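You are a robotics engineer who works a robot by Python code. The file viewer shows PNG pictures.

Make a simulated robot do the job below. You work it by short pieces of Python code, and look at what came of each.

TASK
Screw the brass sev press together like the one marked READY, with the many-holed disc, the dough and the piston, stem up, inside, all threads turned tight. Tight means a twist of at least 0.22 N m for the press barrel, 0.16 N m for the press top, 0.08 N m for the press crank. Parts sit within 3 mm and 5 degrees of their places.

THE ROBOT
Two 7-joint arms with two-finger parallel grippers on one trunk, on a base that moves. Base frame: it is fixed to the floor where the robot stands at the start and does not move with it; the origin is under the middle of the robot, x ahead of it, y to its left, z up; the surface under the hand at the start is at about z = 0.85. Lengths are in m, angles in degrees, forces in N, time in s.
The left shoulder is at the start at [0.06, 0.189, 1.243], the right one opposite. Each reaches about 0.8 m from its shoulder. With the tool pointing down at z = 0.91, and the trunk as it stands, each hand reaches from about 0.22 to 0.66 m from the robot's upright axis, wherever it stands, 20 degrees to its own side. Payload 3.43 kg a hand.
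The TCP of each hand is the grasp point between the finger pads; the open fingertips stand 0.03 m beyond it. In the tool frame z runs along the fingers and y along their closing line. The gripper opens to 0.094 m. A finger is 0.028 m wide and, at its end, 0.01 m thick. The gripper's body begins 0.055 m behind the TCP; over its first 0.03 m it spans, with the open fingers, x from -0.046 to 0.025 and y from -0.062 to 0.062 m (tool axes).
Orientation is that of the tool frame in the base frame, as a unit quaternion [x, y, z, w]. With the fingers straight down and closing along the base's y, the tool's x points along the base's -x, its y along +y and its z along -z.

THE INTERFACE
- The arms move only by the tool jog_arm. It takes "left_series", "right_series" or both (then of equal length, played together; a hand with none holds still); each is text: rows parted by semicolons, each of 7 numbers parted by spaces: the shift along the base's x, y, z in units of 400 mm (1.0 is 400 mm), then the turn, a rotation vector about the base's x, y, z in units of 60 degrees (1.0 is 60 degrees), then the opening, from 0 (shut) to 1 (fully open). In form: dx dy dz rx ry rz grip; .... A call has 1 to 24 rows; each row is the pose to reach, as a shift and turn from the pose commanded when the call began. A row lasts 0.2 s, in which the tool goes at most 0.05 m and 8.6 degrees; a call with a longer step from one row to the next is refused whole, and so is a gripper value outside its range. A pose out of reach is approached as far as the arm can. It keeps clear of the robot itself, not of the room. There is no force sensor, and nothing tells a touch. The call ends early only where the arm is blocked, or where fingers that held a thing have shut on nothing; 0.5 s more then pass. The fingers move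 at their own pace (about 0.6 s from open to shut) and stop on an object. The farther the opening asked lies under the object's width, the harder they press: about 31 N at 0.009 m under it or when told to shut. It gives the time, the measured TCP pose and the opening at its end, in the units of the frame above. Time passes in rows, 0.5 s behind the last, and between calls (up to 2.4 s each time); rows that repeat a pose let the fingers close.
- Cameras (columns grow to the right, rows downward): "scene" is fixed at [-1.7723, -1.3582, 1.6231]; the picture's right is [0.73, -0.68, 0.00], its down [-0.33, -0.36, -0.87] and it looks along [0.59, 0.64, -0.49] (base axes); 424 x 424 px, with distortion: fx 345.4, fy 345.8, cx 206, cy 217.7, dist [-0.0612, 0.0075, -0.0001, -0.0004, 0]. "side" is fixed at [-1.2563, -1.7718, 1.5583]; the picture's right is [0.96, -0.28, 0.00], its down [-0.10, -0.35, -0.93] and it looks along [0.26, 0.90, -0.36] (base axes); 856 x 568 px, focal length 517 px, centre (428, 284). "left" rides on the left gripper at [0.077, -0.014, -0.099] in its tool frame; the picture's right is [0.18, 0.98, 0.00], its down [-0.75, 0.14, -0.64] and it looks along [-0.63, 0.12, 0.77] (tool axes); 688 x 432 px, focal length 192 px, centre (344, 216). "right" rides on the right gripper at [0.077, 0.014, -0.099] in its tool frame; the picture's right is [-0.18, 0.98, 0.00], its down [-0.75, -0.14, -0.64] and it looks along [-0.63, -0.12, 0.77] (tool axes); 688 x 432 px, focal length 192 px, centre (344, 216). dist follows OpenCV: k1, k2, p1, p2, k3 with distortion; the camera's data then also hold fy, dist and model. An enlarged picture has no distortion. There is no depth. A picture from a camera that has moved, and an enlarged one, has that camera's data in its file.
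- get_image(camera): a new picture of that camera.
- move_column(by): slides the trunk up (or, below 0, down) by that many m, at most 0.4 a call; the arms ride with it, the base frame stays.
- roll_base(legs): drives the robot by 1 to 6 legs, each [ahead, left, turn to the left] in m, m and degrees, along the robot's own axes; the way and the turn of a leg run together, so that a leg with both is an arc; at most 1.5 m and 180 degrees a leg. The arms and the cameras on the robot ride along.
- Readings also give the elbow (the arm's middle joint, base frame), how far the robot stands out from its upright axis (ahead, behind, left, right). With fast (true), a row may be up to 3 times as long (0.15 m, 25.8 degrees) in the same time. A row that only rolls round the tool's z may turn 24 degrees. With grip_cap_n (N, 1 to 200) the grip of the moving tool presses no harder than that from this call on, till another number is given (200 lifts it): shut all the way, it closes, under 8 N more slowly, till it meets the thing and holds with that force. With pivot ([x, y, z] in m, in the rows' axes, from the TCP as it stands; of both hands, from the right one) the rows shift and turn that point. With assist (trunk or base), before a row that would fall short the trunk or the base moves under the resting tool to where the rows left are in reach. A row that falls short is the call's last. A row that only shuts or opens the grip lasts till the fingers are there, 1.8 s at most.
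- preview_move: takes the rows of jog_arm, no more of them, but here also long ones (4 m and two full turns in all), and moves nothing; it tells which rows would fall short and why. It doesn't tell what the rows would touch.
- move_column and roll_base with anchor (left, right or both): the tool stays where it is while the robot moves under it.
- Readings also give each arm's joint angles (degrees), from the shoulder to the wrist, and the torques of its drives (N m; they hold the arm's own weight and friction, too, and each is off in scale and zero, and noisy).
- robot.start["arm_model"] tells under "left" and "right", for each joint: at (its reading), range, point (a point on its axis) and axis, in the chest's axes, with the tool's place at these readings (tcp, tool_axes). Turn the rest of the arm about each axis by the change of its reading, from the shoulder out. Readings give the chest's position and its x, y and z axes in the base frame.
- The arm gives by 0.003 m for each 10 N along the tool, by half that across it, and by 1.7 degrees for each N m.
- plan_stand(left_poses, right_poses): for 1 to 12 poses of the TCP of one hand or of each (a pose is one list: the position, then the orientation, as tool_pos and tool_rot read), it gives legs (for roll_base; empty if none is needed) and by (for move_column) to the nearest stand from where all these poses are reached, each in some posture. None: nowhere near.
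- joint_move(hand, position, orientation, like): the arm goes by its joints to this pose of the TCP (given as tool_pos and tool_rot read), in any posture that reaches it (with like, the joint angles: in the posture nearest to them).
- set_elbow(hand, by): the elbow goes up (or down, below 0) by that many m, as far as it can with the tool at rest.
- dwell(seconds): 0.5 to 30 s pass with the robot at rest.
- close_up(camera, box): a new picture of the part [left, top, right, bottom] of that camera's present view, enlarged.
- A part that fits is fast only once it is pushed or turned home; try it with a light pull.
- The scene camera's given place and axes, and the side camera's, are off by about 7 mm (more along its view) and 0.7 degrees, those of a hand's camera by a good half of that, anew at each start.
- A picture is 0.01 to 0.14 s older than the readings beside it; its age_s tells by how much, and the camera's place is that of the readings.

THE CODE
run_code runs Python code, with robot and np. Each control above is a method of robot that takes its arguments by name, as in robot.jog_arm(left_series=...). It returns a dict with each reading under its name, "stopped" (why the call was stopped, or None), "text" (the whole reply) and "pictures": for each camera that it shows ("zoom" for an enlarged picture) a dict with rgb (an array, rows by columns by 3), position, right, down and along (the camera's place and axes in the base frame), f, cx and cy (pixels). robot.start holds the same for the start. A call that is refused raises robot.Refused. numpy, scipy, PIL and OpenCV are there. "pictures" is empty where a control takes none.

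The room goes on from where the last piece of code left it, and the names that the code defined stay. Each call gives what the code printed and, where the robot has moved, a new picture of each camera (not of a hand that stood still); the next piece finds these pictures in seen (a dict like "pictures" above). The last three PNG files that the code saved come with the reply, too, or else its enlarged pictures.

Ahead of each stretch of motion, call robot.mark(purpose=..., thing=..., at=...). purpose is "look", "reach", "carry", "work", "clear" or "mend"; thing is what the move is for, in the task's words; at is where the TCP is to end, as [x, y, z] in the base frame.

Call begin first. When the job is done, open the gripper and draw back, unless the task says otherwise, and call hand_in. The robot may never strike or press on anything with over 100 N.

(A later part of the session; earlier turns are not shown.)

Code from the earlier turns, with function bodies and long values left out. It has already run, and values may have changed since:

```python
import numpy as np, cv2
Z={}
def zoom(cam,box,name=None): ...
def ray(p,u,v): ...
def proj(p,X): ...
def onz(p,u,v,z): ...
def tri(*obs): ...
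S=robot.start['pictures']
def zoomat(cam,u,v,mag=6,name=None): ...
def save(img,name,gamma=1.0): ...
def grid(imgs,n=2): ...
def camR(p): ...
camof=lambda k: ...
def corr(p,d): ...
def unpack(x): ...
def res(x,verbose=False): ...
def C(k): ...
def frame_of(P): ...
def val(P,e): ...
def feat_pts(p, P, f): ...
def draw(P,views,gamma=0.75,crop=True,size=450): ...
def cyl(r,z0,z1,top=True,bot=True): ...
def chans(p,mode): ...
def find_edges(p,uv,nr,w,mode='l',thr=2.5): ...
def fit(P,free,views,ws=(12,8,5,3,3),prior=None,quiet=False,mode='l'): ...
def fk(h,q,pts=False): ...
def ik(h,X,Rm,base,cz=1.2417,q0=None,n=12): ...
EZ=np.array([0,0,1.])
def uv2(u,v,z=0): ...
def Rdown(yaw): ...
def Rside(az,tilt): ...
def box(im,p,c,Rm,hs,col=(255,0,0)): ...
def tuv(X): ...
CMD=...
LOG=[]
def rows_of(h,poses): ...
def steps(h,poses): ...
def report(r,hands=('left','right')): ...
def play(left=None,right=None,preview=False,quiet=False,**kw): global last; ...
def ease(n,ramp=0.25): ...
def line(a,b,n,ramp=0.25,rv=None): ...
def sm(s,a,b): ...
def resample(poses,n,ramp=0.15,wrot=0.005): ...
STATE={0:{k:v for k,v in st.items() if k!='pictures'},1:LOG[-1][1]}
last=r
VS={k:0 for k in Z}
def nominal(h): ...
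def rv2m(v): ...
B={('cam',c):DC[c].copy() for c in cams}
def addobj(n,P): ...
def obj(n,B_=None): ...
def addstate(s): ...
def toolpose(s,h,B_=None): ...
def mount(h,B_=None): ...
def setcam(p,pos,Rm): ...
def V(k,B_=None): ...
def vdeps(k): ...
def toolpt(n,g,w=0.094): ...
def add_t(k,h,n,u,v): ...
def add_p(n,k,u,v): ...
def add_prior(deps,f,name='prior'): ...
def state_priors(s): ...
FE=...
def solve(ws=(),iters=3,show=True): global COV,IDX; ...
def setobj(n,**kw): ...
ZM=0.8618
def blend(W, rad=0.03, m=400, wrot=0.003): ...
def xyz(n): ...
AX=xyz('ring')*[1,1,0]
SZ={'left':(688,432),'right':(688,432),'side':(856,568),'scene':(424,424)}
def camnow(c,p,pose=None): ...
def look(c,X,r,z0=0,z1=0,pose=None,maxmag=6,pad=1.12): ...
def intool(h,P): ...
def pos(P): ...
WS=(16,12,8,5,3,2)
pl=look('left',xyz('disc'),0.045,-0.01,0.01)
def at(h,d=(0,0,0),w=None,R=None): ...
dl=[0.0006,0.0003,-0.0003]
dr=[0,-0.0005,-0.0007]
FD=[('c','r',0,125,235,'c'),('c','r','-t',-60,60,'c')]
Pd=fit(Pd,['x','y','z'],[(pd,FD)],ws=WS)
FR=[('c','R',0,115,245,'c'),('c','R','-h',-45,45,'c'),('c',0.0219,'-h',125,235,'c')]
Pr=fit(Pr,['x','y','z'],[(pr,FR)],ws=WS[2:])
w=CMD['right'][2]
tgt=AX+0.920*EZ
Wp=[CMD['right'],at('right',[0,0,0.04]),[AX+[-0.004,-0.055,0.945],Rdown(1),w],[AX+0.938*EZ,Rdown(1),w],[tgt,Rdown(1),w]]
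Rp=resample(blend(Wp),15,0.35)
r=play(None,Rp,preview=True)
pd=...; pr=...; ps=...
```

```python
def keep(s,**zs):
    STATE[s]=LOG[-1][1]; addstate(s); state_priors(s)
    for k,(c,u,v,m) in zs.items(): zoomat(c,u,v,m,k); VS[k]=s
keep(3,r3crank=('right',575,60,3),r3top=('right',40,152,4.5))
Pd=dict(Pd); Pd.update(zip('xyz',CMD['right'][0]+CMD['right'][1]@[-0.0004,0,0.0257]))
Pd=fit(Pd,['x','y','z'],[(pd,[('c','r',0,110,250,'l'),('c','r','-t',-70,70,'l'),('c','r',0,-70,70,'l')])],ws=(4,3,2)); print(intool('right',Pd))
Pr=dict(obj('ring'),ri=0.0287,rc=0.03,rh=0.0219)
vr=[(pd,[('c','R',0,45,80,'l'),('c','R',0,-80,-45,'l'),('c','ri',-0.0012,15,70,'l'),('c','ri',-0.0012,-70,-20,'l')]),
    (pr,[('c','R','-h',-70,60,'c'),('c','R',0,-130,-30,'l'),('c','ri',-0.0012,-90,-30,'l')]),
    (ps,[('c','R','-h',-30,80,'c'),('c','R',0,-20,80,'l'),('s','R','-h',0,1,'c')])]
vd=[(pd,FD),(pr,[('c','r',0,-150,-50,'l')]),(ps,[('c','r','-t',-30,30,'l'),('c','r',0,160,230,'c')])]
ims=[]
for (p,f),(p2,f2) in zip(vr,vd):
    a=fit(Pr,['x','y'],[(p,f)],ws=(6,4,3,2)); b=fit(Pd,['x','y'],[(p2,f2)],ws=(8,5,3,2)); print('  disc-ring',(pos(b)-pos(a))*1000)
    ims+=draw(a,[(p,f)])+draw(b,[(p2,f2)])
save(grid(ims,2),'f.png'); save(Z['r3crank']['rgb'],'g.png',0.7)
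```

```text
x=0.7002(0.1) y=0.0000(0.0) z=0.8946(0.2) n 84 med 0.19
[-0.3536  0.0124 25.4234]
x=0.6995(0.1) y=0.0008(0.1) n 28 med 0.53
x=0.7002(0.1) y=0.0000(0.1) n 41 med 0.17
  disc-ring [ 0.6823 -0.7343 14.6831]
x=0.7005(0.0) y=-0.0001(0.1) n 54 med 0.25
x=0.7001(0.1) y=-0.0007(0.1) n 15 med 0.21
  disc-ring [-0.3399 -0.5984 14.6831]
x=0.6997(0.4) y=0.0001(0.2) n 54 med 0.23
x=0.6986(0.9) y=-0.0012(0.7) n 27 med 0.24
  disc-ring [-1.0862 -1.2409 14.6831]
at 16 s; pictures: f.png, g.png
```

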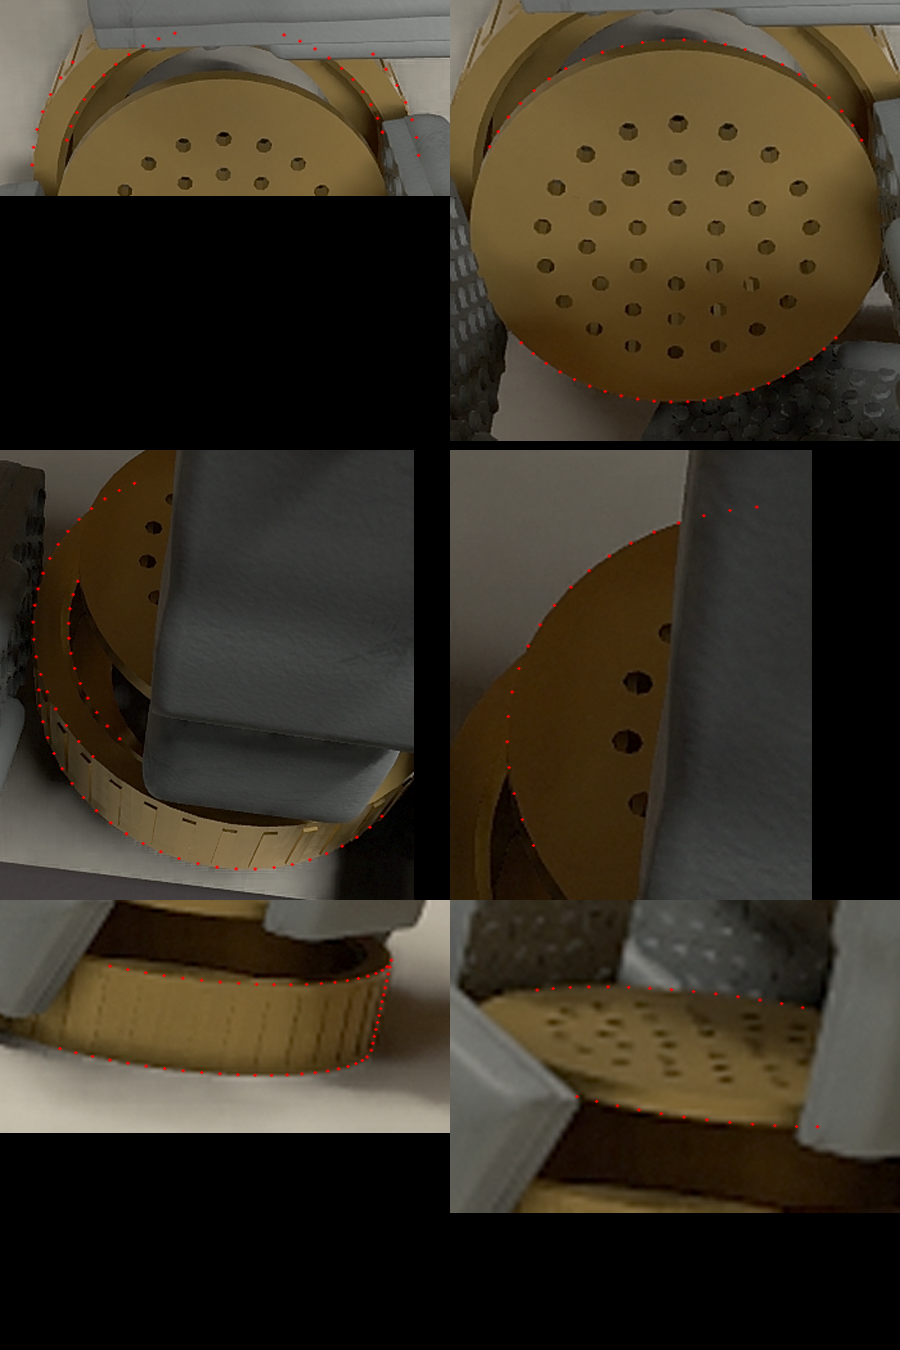

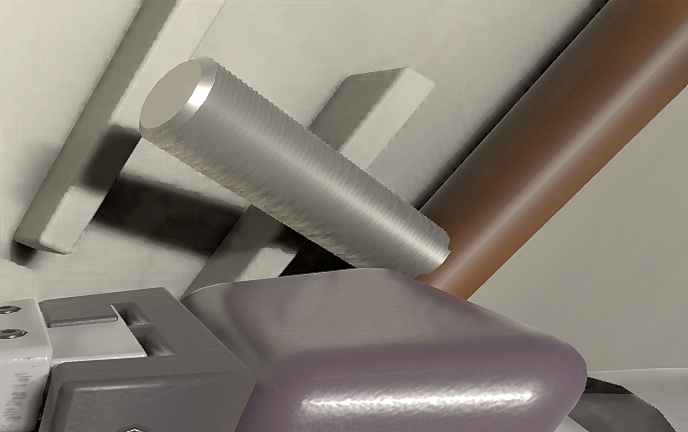

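```python
a=at('right',[0.0003,0.0007,-0.0098])
Rp=line(CMD['right'],a,3,0.4)+[a,[a[0],a[1],0.060],[a[0],a[1],0.064]]
play(None,Rp)
pd=look('right',xyz('ring'),0.04,-0.018,0.015); pr=look('left',xyz('ring'),0.036,-0.018,0.015)
save(grid([p['rgb'] for p in(pd,pr)]),'f.png',0.6)
```

```text
t 17.2 stopped: None chest z 1.236
  left [0.6995 0.0205 0.893 ] err mm [-0.6  0.7  1.6] deg [0.08 0.1  0.01] w 0.0674 
    q [-12.2, 75.0, 22.3, 67.7, -83.1, -65.2, -163.9] tq [0.41, -11.54, -10.4, -1.75, 0.4, -1.69, -0.1]
  right [ 0.7004 -0.0007  0.9107] err mm [ 0.3 -1.4  0.5] deg [-0.    0.34  0.26] w 0.0638 
    q [-11.3, 42.8, 36.1, 76.8, 0.0, 24.4, 10.1] tq [0.12, -14.09, -9.13, -3.47, 0.08, 0.01, 0.02]
at 17 s; pictures: scene, right, side, f.png
```

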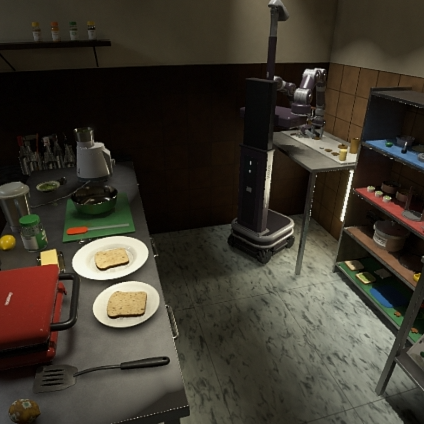

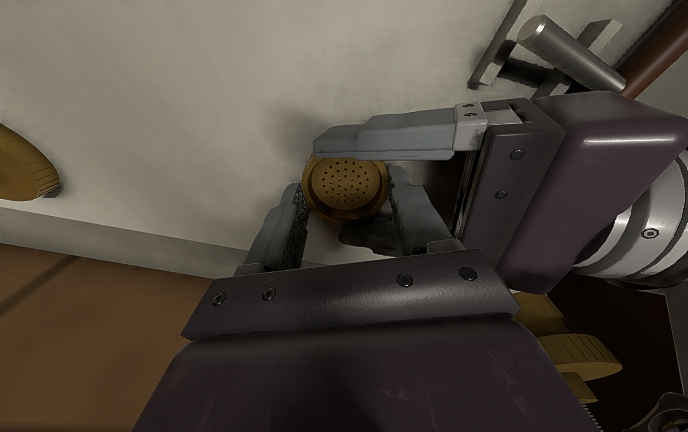

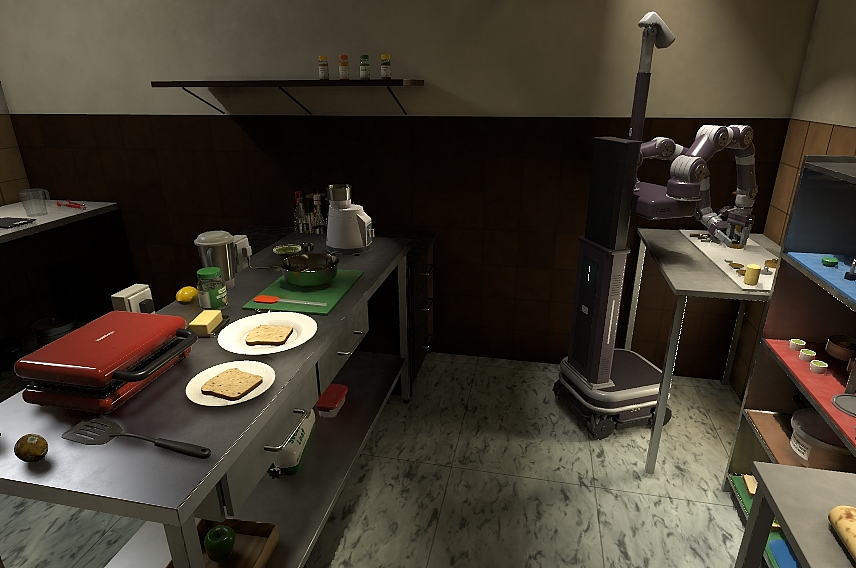

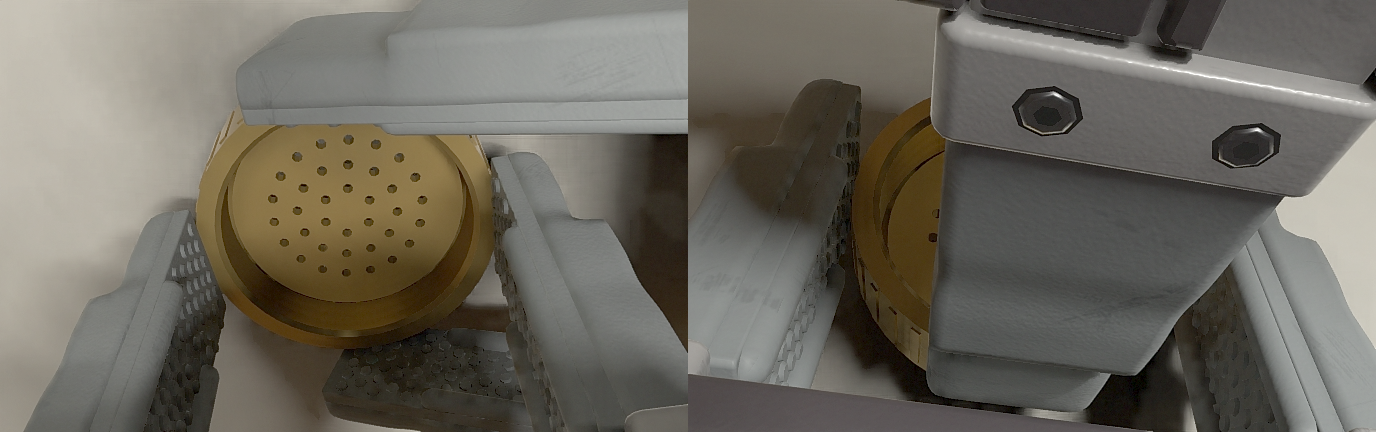

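```python
def go(left=None,right=None,mark=None,**kw):
    H={h:v for h,v in(('left',left),('right',right)) if v}
    r=play(left,right,preview=True)
    if 'every row' not in r['text']: raise RuntimeError('not in reach')
    if mark: robot.mark(purpose=mark[0],thing=mark[1],at=np.round(mark[2] if len(mark)>2 else (right or left)[-1][0],4).tolist())
    return play(left,right,**kw)
bx=xyz('barrel')*[1,1,0]
Wp=[CMD['right'],at('right',[0,-0.002,0.035]),[AX+[-0.015,-0.08,0.975],Rdown(8),0.066],[bx+1.02*EZ,Rdown(75),0.074],[bx+0.964*EZ,Rdown(75),0.074]]
go(None,resample(blend(Wp,0.028),20,0.3),('reach','press barrel'))
pr=look('left',xyz('ring'),0.036,-0.018,0)
Pr=fit(obj('ring'),['x','y','z'],[(pr,FR[:2]+[('c','R',0,-70,70,'l')])],ws=WS[2:])
fd=[('c','r',0,70,290,'l')]
Pd=fit(dict(obj('disc'),x=Pr['x'],y=Pr['y'],z=Pr['z']-0.011),['x','y','z'],[(pr,fd)],ws=(6,4,3,2)); print('disc-ring',(pos(Pd)-pos(Pr))*1000)
pb=look('right',xyz('barrel'),0.03,0,0.1)
FB=[('s','r',0.012,0.065,1,'c'),('s','r',0.012,0.065,-1,'c'),('c','r',0,-60,60,'c'),('c','r','h',-60,60,'l'),('c','r','h',130,230,'c')]
Pb=fit(dict(obj('barrel'),r=0.028),['x','y','z'],[(pb,FB)],ws=WS[1:]); print(intool('right',Pb))
save(grid(draw(Pd,[(pr,fd)],crop=False,size=688)+draw(Pb,[(pb,FB)],crop=False,size=688)),'f.png')
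```

```text
{'right': (np.float64(0.0326), np.float64(6.0))}
every row is in reach
t 21.8 stopped: None chest z 1.2362
  left [0.6993 0.0198 0.893 ] err mm [-0.8  0.   1.6] deg [0.08 0.1  0.01] w 0.0674 
    q [-12.1, 75.1, 22.2, 67.6, -83.3, -65.3, -163.8] tq [0.89, -11.76, -11.21, -1.99, 0.49, -1.66, -0.07]
  right [ 0.5834 -0.3643  0.9637] err mm [-0.5  2.  -0.3] deg [ 0.02  0.16 -0.11] w 0.0727 
    q [44.4, 33.6, 35.3, 83.4, -0.2, 27.6, -119.2] tq [0.24, -13.74, -9.3, -3.61, 0.1, -0.07, -0.02]
x=0.7005(0.0) y=-0.0001(0.1) z=0.8796(0.1) n 75 med 0.22
x=0.7002(0.1) y=-0.0001(0.2) z=0.8685(0.2) n 47 med 0.24
disc-ring [ -0.3294   0.0023 -11.0649]
x=0.5844(0.1) y=-0.3668(0.1) z=0.8618(0.2) n 93 med 0.28
[  0.3671  -0.5727 102.1755]
at 22 s; pictures: scene, right, side, f.png
```

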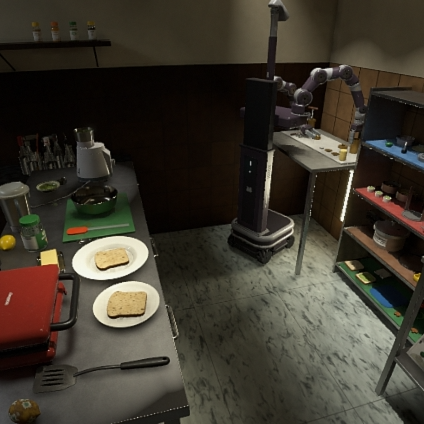

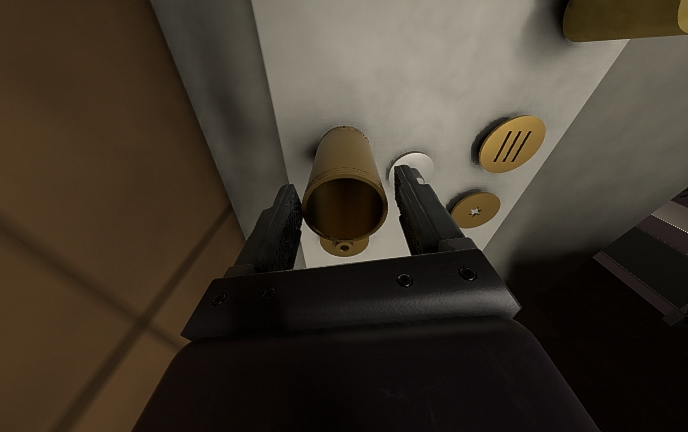

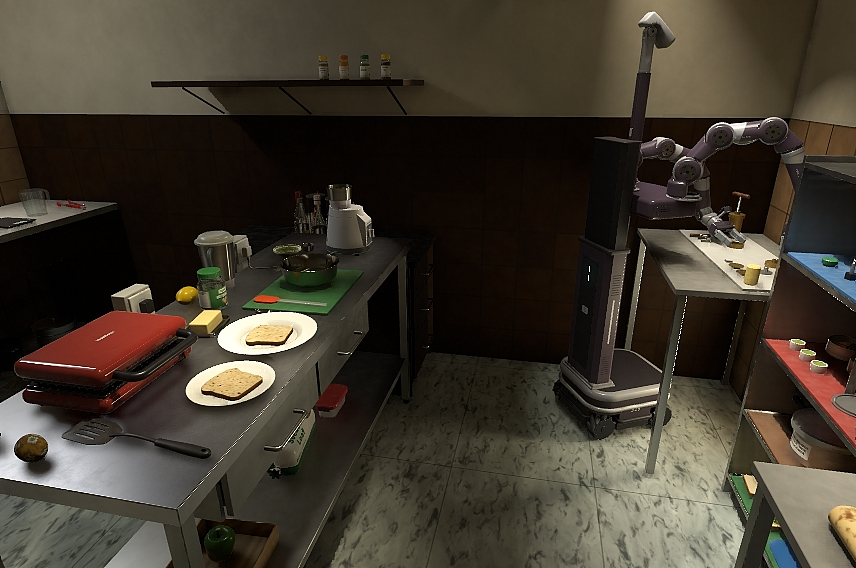

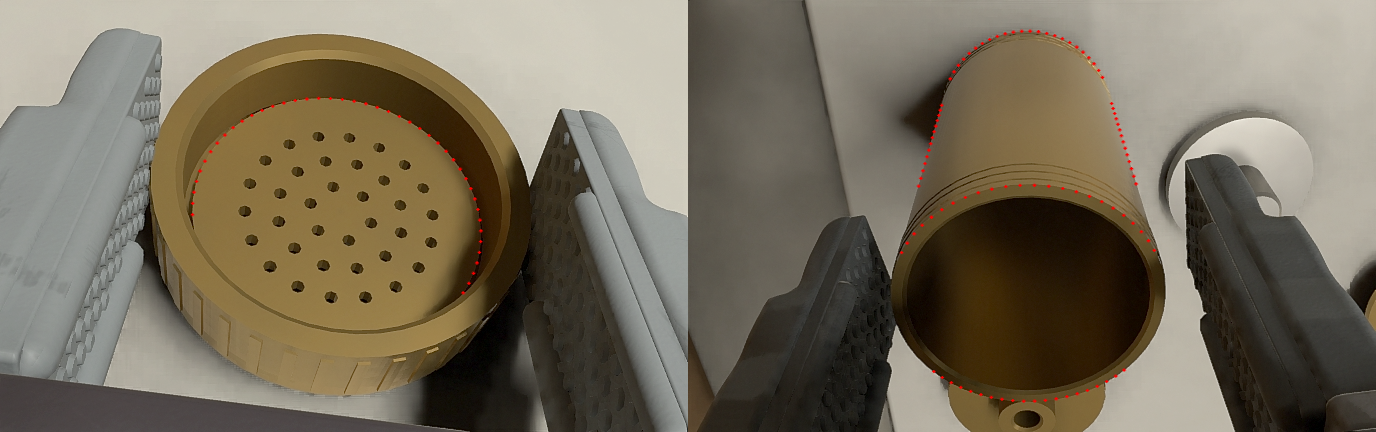

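```python
d=[0.0005,-0.0005,0]
play(None,[at('right',d,0.064),at('right',d,0.055),at('right',d,0.048),at('right',d,0.048)])
assert 0.052<last['right_width']<0.058
AXR=np.array([0.7003,0.0007,0]); w=0.048
Wp=[CMD['right'],at('right',[0,0,0.058]),[AXR+[-0.004,-0.05,1.026],Rdown(160),w],[AXR+1.018*EZ,Rdown(170),w],[AXR+0.988*EZ,Rdown(170),w]]
go(None,resample(blend(Wp,0.028),22,0.25),('carry','press barrel'))
def views3(X,r,z0,z1): return [look(c,X,r,z0,z1) for c in('right','left','side','scene')]
pb=look('right',xyz('ring'),0.036,-0.018,0.11); pr=look('left',xyz('ring'),0.036,-0.018,0.03); ps=look('side',xyz('ring'),0.05,-0.02,0.11)
save(grid([p['rgb'] for p in(pb,pr,ps)]),'f.png',0.7)
```

```text
t 24.0 stopped: None chest z 1.2362
  left [0.6993 0.0198 0.893 ] err mm [-0.8  0.   1.6] deg [0.08 0.1  0.01] w 0.0674 
    q [-12.1, 75.1, 22.3, 67.6, -83.3, -65.3, -163.9] tq [0.56, -11.5, -11.06, -2.35, 0.51, -1.6, -0.07]
  right [ 0.5839 -0.3651  0.9645] err mm [-0.5  1.7  0.5] deg [ 0.11  0.23 -0.11] w 0.0556 
    q [44.4, 33.7, 35.1, 83.2, -0.1, 28.1, -119.3] tq [0.31, -14.37, -10.35, -4.15, 0.05, 0.04, 0.01]
{'right': (np.float64(0.0245), np.float64(6.1))}
every row is in reach
t 29.5 stopped: None chest z 1.2358
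  left [0.6995 0.02   0.893 ] err mm [-0.6  0.2  1.6] deg [0.08 0.1  0.01] w 0.0674 
    q [-12.2, 75.0, 22.3, 67.6, -83.1, -65.3, -163.9] tq [1.67, -11.53, -10.52, -1.89, 0.38, -1.09, -0.04]
  right [0.6997 0.0016 0.9879] err mm [-0.6  0.9 -0.1] deg [0.02 0.23 0.02] w 0.0556 
    q [-11.5, 31.9, 33.2, 83.4, 0.0, 31.6, -158.7] tq [0.64, -14.02, -10.26, -4.42, 0.08, -0.12, -0.03]
at 30 s; pictures: scene, right, side, f.png
```

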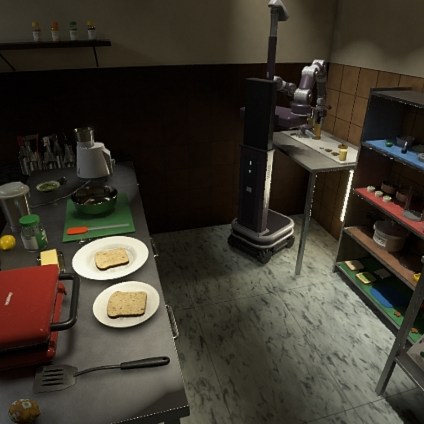

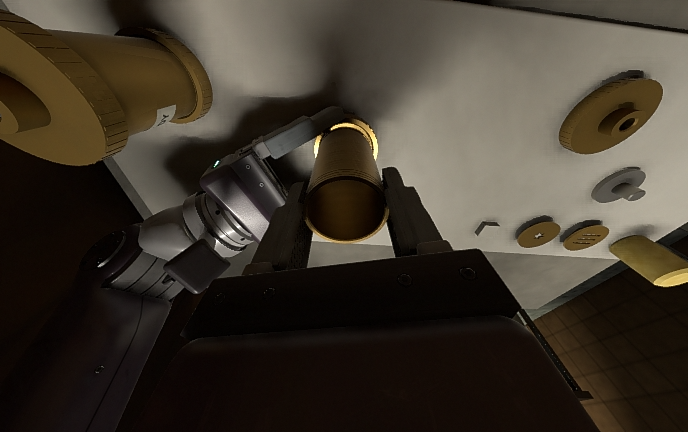

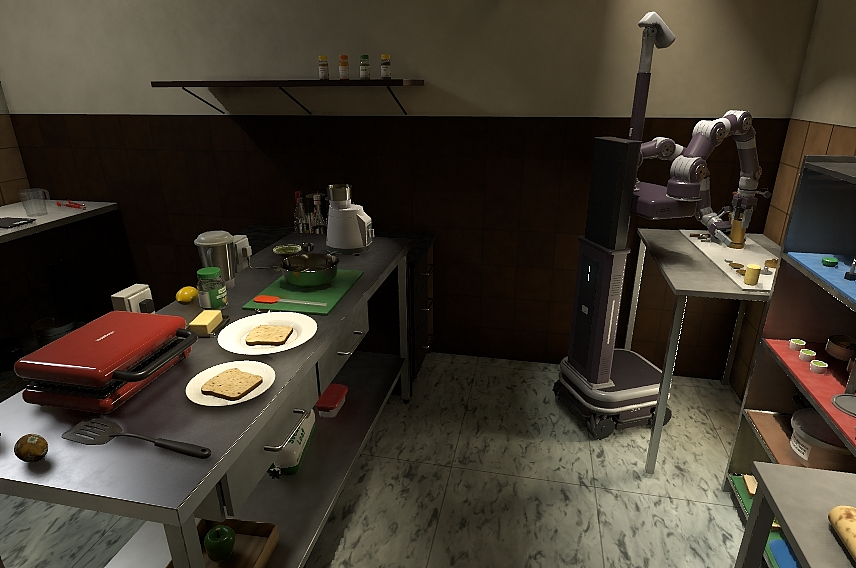

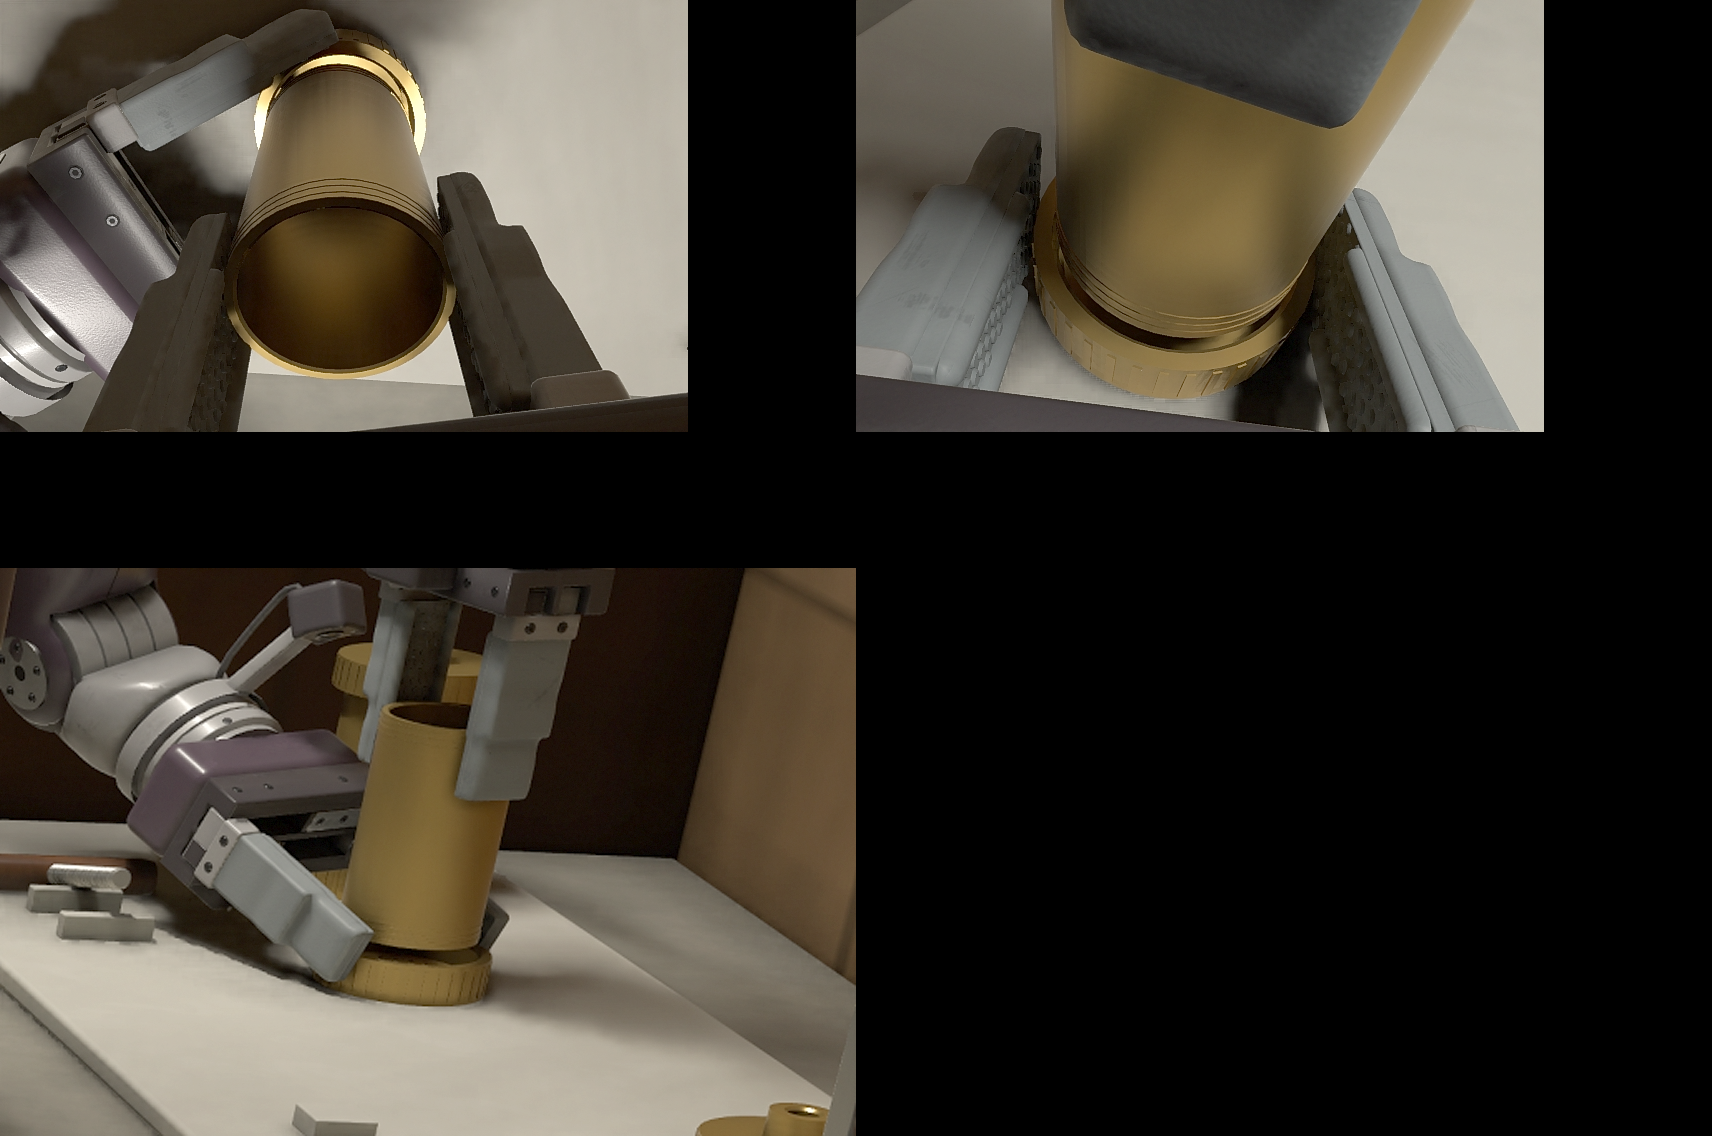

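```python
pb2=look('right',xyz('ring'),0.036,-0.018,0.02)
P0b=dict(obj('barrel'),r=0.028,ax=0.,ay=0.); P0b.update(zip('xyz',CMD['right'][0]-0.1022*EZ))
FBl=[('s','r',0.012,0.075,1,'l'),('s','r',0.012,0.075,-1,'l'),('c','r','h',-60,60,'l'),('c','r','h',120,240,'c')]
Pb=fit(P0b,['x','y','z','ax','ay'],[(pb,FBl)],ws=(5,3,2,2)); print('in tool',intool('right',Pb),np.degrees([Pb['ax'],Pb['ay']]))
fr=[('c','R',0,-100,100,'l'),('c',0.03,0,-70,70,'l')]
Pr1=fit(obj('ring'),['x','y'],[(pb2,fr)],ws=(6,4,3,2)); print('right cam: barrel-ring',(pos(Pb)-pos(Pr1))*1000)
fl=[('s','r',0.012,0.06,1,'l'),('s','r',0.012,0.06,-1,'l'),('c','r',0,-70,70,'l')]
Pb2=fit(Pb,['x','y','ay'],[(pr,fl)],ws=(6,4,3,2)); Pr2=fit(Pr,['x','y'],[(pr,[('c','R','-h',-50,50,'c'),('c','R',0,-100,80,'l')])],ws=(4,3,2)); print('left cam',(pos(Pb2)-pos(Pr2))*1000,np.degrees(Pb2['ay']))
fs=[('s','r',0.012,0.06,1,'c'),('s','r',0.02,0.09,-1,'c'),('c','r',0,-40,70,'l'),('c','r','h',-80,20,'l')]
Pb3=fit(Pb,['x','y','z'],[(ps,fs)],ws=(6,4,3,2),prior={'x':(Pb['x'],0.0003),'y':(Pb['y'],0.0003)}); Pr3=fit(Pr,['x','y','z'],[(ps,vr[2][1])],ws=(4,3,2),prior={'x':(Pb['x'],0.0003),'y':(Pb['y'],0.0003)}); print('side cam',(pos(Pb3)-pos(Pr3))*1000)
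save(grid(draw(Pb,[(pb,FBl)])+draw(Pr1,[(pb2,fr)])+draw(Pb2,[(pr,fl)])+draw(Pb3,[(ps,fs)])),'f.png')
```

```text
x=0.7000(0.3) y=0.0008(0.2) z=0.8864(0.2) ax=-0.0001(2.1) ay=-0.0012(2.3) n 79 med 0.21
in tool [ -0.3065  -0.0583 101.576 ] [-0.005 -0.068]
x=0.6998(0.1) y=-0.0005(0.1) n 58 med 0.48
right cam: barrel-ring [0.2548 1.2662 6.5304]
x=0.7008(0.1) y=0.0012(0.1) ay=0.0035(2.6) n 53 med 0.39
x=0.7004(0.1) y=-0.0002(0.0) n 54 med 0.22
left cam [0.3315 1.3827 6.8251] 0.20098516888661908
x=0.7000(0.2) y=0.0008(0.2) z=0.8861(0.2) n 67 med 0.25
x=0.7000(0.3) y=-0.0005(0.3) z=0.8798(0.2) n 55 med 0.22
side cam [-0.04    1.3059  6.2761]
at 30 s; pictures: f.png
```

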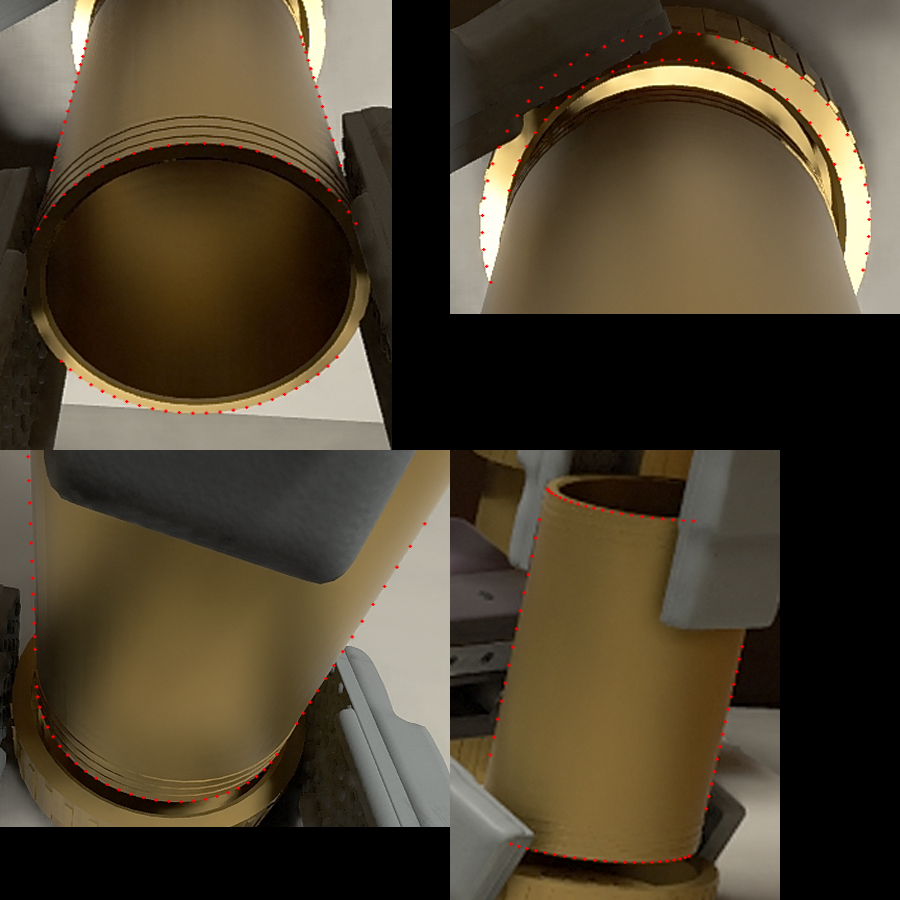

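```python
a=at('right',[-0.0003,-0.0012,-0.003]); b=at('right',[-0.0003,-0.0012,-0.0132])
play(None,[a]+line(a,b,5,0.4))
def barrel_z(z0,show=True):
    X=np.array([0.7,-0.0003,z0]); ps=look('side',X,0.04,-0.01,0.11); pl=look('left',X+0.1*EZ,0.03,-0.01,0.003); pr_=look('right',xyz('ring'),0.036,-0.018,0.02)
    P=dict(x=0.7,y=-0.0004,z=z0,r=0.028,h=0.1,ri=0.025)
    f1=[('c','r','h',-80,80,'l'),('c','r','h',100,260,'l'),('c',0.0258,'h',-70,70,'l')]
    a=fit(P,['z'],[(ps,f1[1:])],ws=(8,5,3,2),quiet=True)
    f2=[('c',0.0258,'h',-50,50,'l'),('c','r','h',70,290,'c')]
    b=fit(dict(a,x=0.7005,y=-0.0002),['z'],[(pl,f2)],ws=(14,8,5,3,2),quiet=True)
    c=fit(obj('ring'),['x','y','z'],[(pr_,fr)],ws=(8,6,4,3,2),quiet=True)
    print('barrel bottom above board: side %.1f left %.1f; cmd %.1f; ring seen from right'%((a['z']-ZM)*1000,(b['z']-ZM+0.0003)*1000,(CMD['right'][0][2]-0.1018-ZM)*1000),pos(c))
    if show: save(grid(draw(a,[(ps,f1[1:])],crop=False,size=688)+draw(b,[(pl,f2)],crop=False,size=688)+draw(c,[(pr_,fr)],crop=False,size=688)+[look('left',xyz('ring'),0.036,-0.018,0.01)['rgb']]),'f.png')
barrel_z(0.874)
```

```text
t 30.9 stopped: None chest z 1.2358
  left [0.6997 0.0199 0.893 ] err mm [-0.4  0.1  1.6] deg [0.12 0.14 0.08] w 0.0675 
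    q [-12.3, 75.0, 22.3, 67.6, -83.1, -65.3, -163.8] tq [1.45, -10.83, -10.36, -1.53, 0.24, -1.54, -0.06]
  right [ 0.7011 -0.0006  0.976 ] err mm [ 1.1 -0.1  1.2] deg [ 0.02  0.23 -0.1 ] w 0.0555 
    q [-11.2, 33.3, 33.7, 82.8, 0.0, 30.3, -158.9] tq [0.4, -14.51, -10.81, -4.79, -0.03, -0.27, -0.01]
barrel bottom above board: side 13.2 left 12.8; cmd 11.2; ring seen from right [ 0.6999 -0.0003  0.8792]
at 31 s; pictures: scene, right, side, f.png
```

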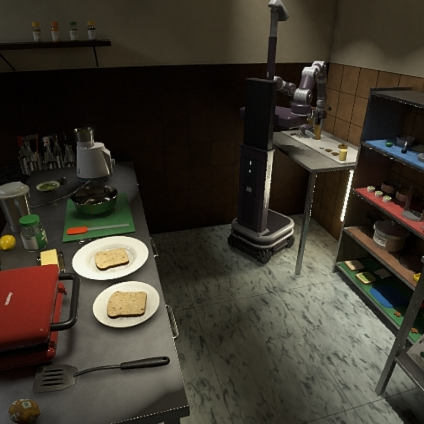

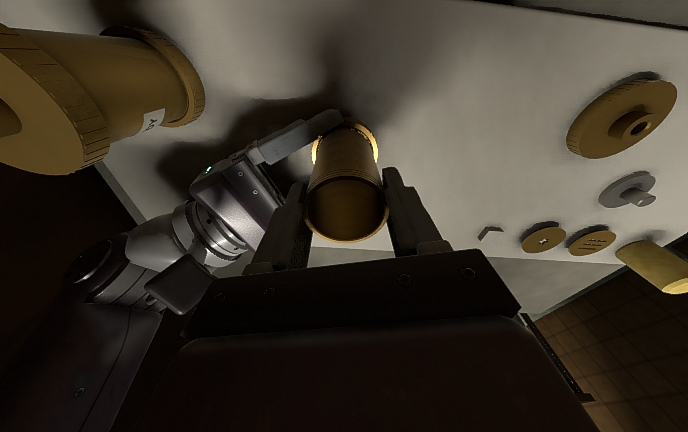

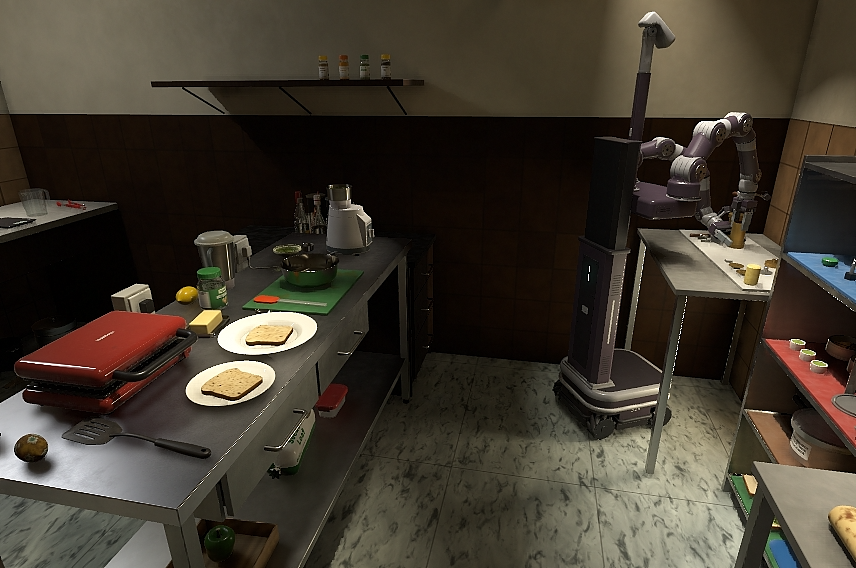

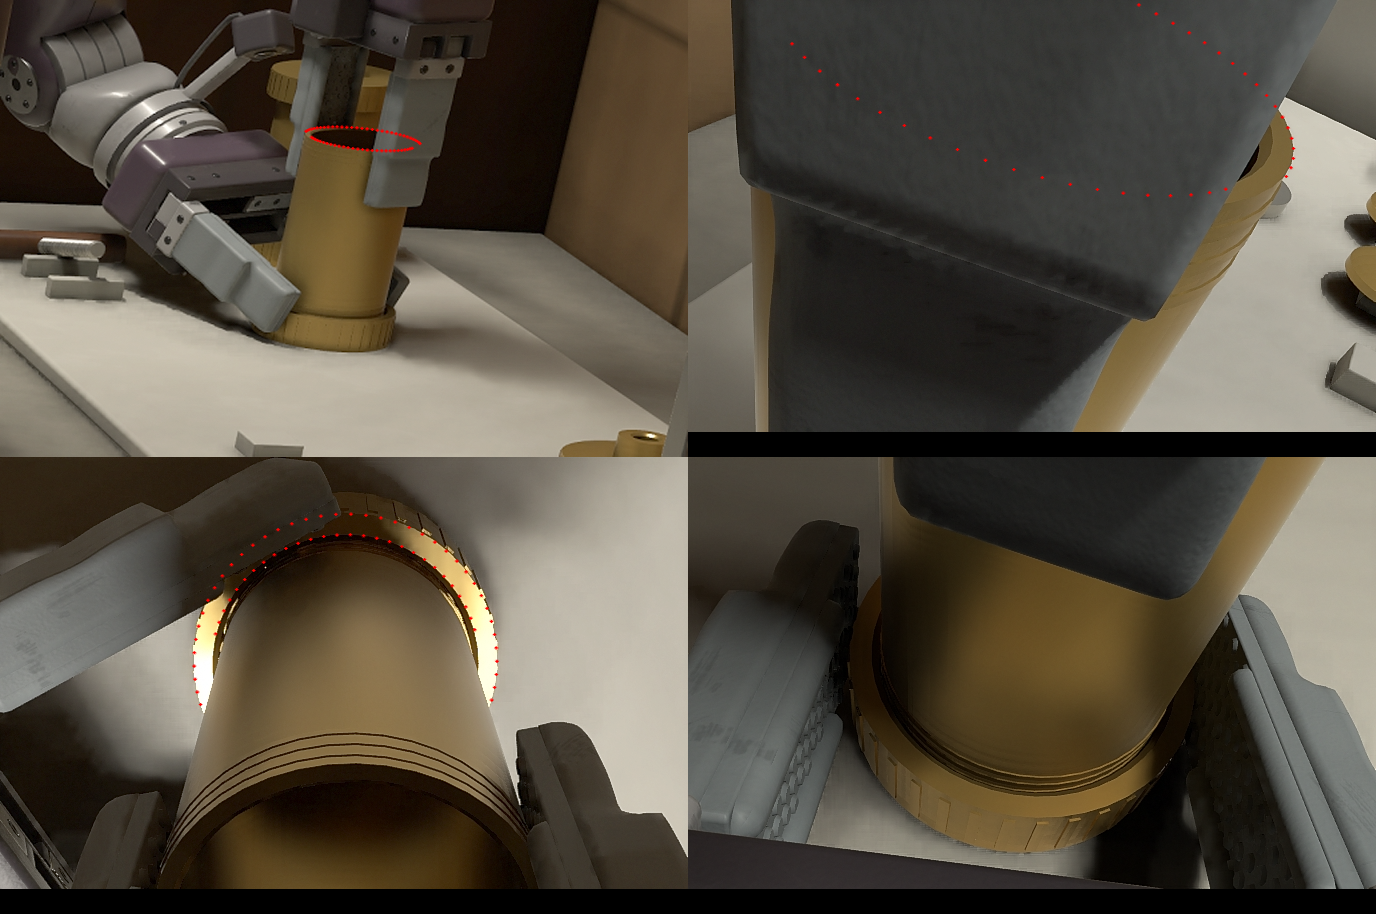

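```python
def turn(deg,dz=0,w=None,step=21,n=None,d=(0,0),ramp=0.15):
    n=n or max(1,int(np.ceil(abs(deg)/step/(1-ramp*0.8))))
    a=[CMD['right'][0],CMD['right'][1],CMD['right'][2] if w is None else w]
    return line(a,[a[0]+[d[0],d[1],dz],None,a[2]],n,ramp,rv=np.radians([0,0,deg]))
robot.mark(purpose='work',thing='press barrel',at=(CMD['right'][0]-0.0022*EZ).round(4).tolist())
Rp=turn(-320,-0.0022); print(len(Rp),steps('right',Rp))
try: go(None,Rp)
except robot.Refused as e: print('refused',e)
barrel_z(0.8722)
```

```text
18 (np.float64(0.0001), np.float64(20.1))
{'right': (np.float64(0.0001), np.float64(20.1))}
every row is in reach
t 34.9 stopped: None chest z 1.2358
  left [0.6992 0.0203 0.893 ] err mm [-0.9  0.5  1.6] deg [-0.03 -0.02 -0.01] w 0.0674 
    q [-12.2, 75.0, 22.4, 67.7, -82.9, -65.4, -164.3] tq [2.25, -11.29, -9.57, -1.6, 0.27, -1.07, -0.08]
  right [0.6998 0.0001 0.9733] err mm [-0.2  0.6  0.7] deg [ 0.03 -0.11  0.27] w 0.0557 
    q [-11.3, 33.5, 33.8, 83.2, 0.0, 29.4, 161.0] tq [1.16, -12.92, -8.78, -3.21, -0.03, 0.36, 0.05]
barrel bottom above board: side 10.3 left 10.5; cmd 9.0; ring seen from right [ 0.6998 -0.0005  0.8796]
at 35 s; pictures: scene, right, side, f.png
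```

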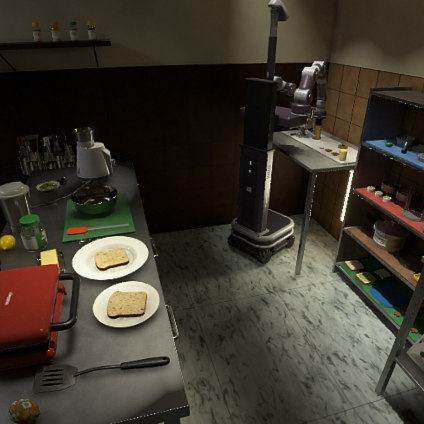

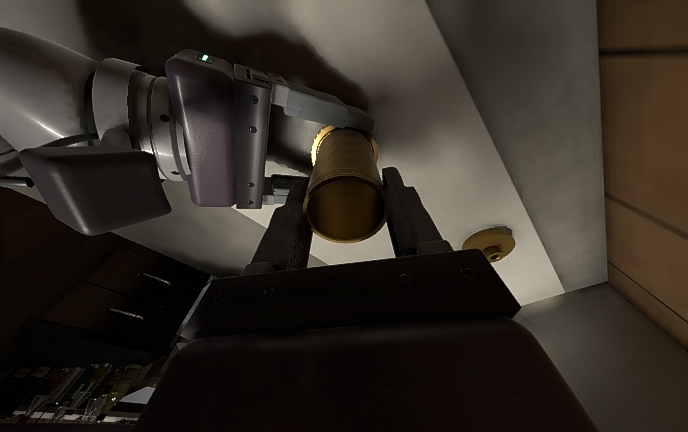

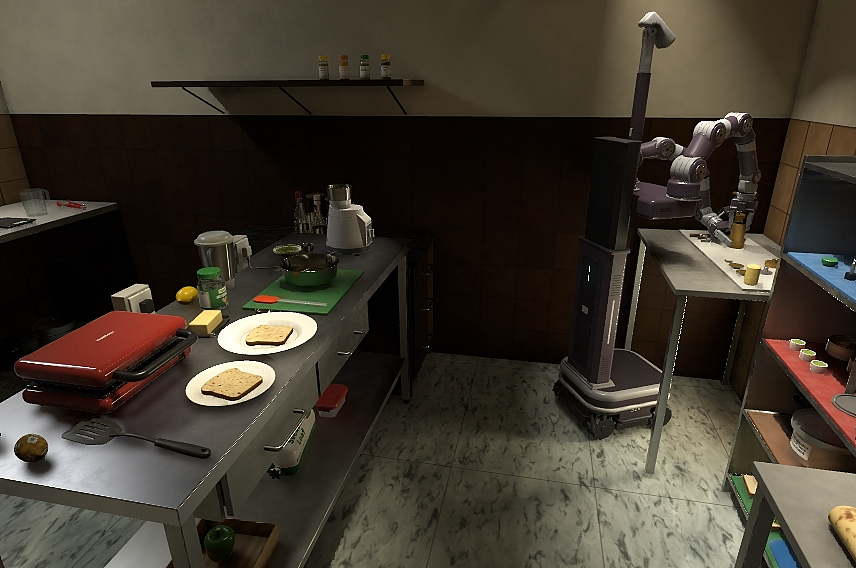

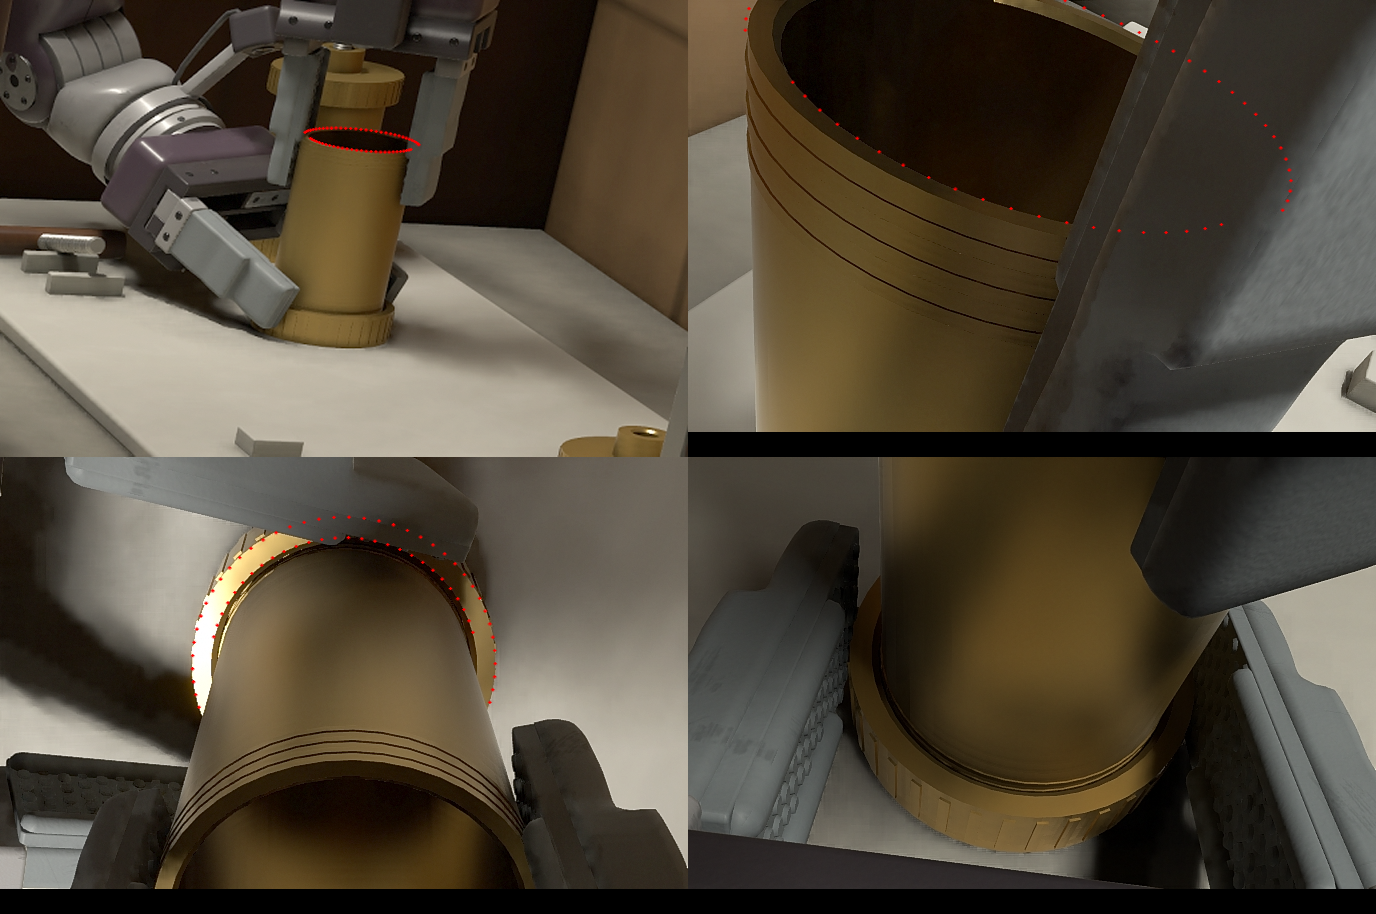

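```python
def regrip(deg,wopen,wshut,dz=0,d=(0,0)):
    T=turn(deg,dz,wopen,step=23,d=d); e=T[-1]
    return [at('right',w=wopen)]+T+[[e[0],e[1],wshut]]
Rp=regrip(320,0.066,0.050); print(len(Rp)); go(None,Rp)
go(None,turn(-320,-0.0028))
barrel_z(0.8695)
```

```text
18
{'right': (np.float64(0.0), np.float64(22.7))}
every row is in reach
t 39.5 stopped: None chest z 1.2358
  left [0.6992 0.0205 0.893 ] err mm [-0.9  0.7  1.6] deg [-0.03 -0.02 -0.01] w 0.0674 
    q [-12.2, 75.1, 22.4, 67.6, -83.0, -65.4, -164.1] tq [2.16, -11.56, -9.77, -1.26, 0.36, -1.17, -0.13]
  right [0.7001 0.0001 0.9731] err mm [0.1 0.6 0.5] deg [-0.1   0.12  0.13] w 0.0557 
    q [-11.3, 33.9, 33.4, 83.0, -0.1, 29.8, -158.8] tq [0.46, -13.57, -9.25, -3.62, -0.07, 0.09, 0.01]
{'right': (np.float64(0.0002), np.float64(20.1))}
every row is in reach
t 43.5 stopped: None chest z 1.2358
  left [0.6992 0.0205 0.893 ] err mm [-0.9  0.7  1.6] deg [-0.03 -0.02 -0.01] w 0.0674 
    q [-12.2, 75.1, 22.3, 67.6, -83.1, -65.4, -164.0] tq [2.28, -11.38, -10.02, -1.68, 0.26, -1.39, -0.08]
  right [0.6994 0.0002 0.9699] err mm [-0.6  0.7  0.1] deg [0.05 0.25 0.13] w 0.0559 
    q [-11.2, 34.4, 33.2, 82.8, 0.1, 29.6, 161.1] tq [1.5, -11.94, -8.46, -3.33, -0.28, 0.08, 0.0]
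barrel bottom above board: side 7.7 left 7.6; cmd 6.2; ring seen from right [ 0.7001 -0.0004  0.8801]
at 43 s; pictures: scene, side, f.png
```

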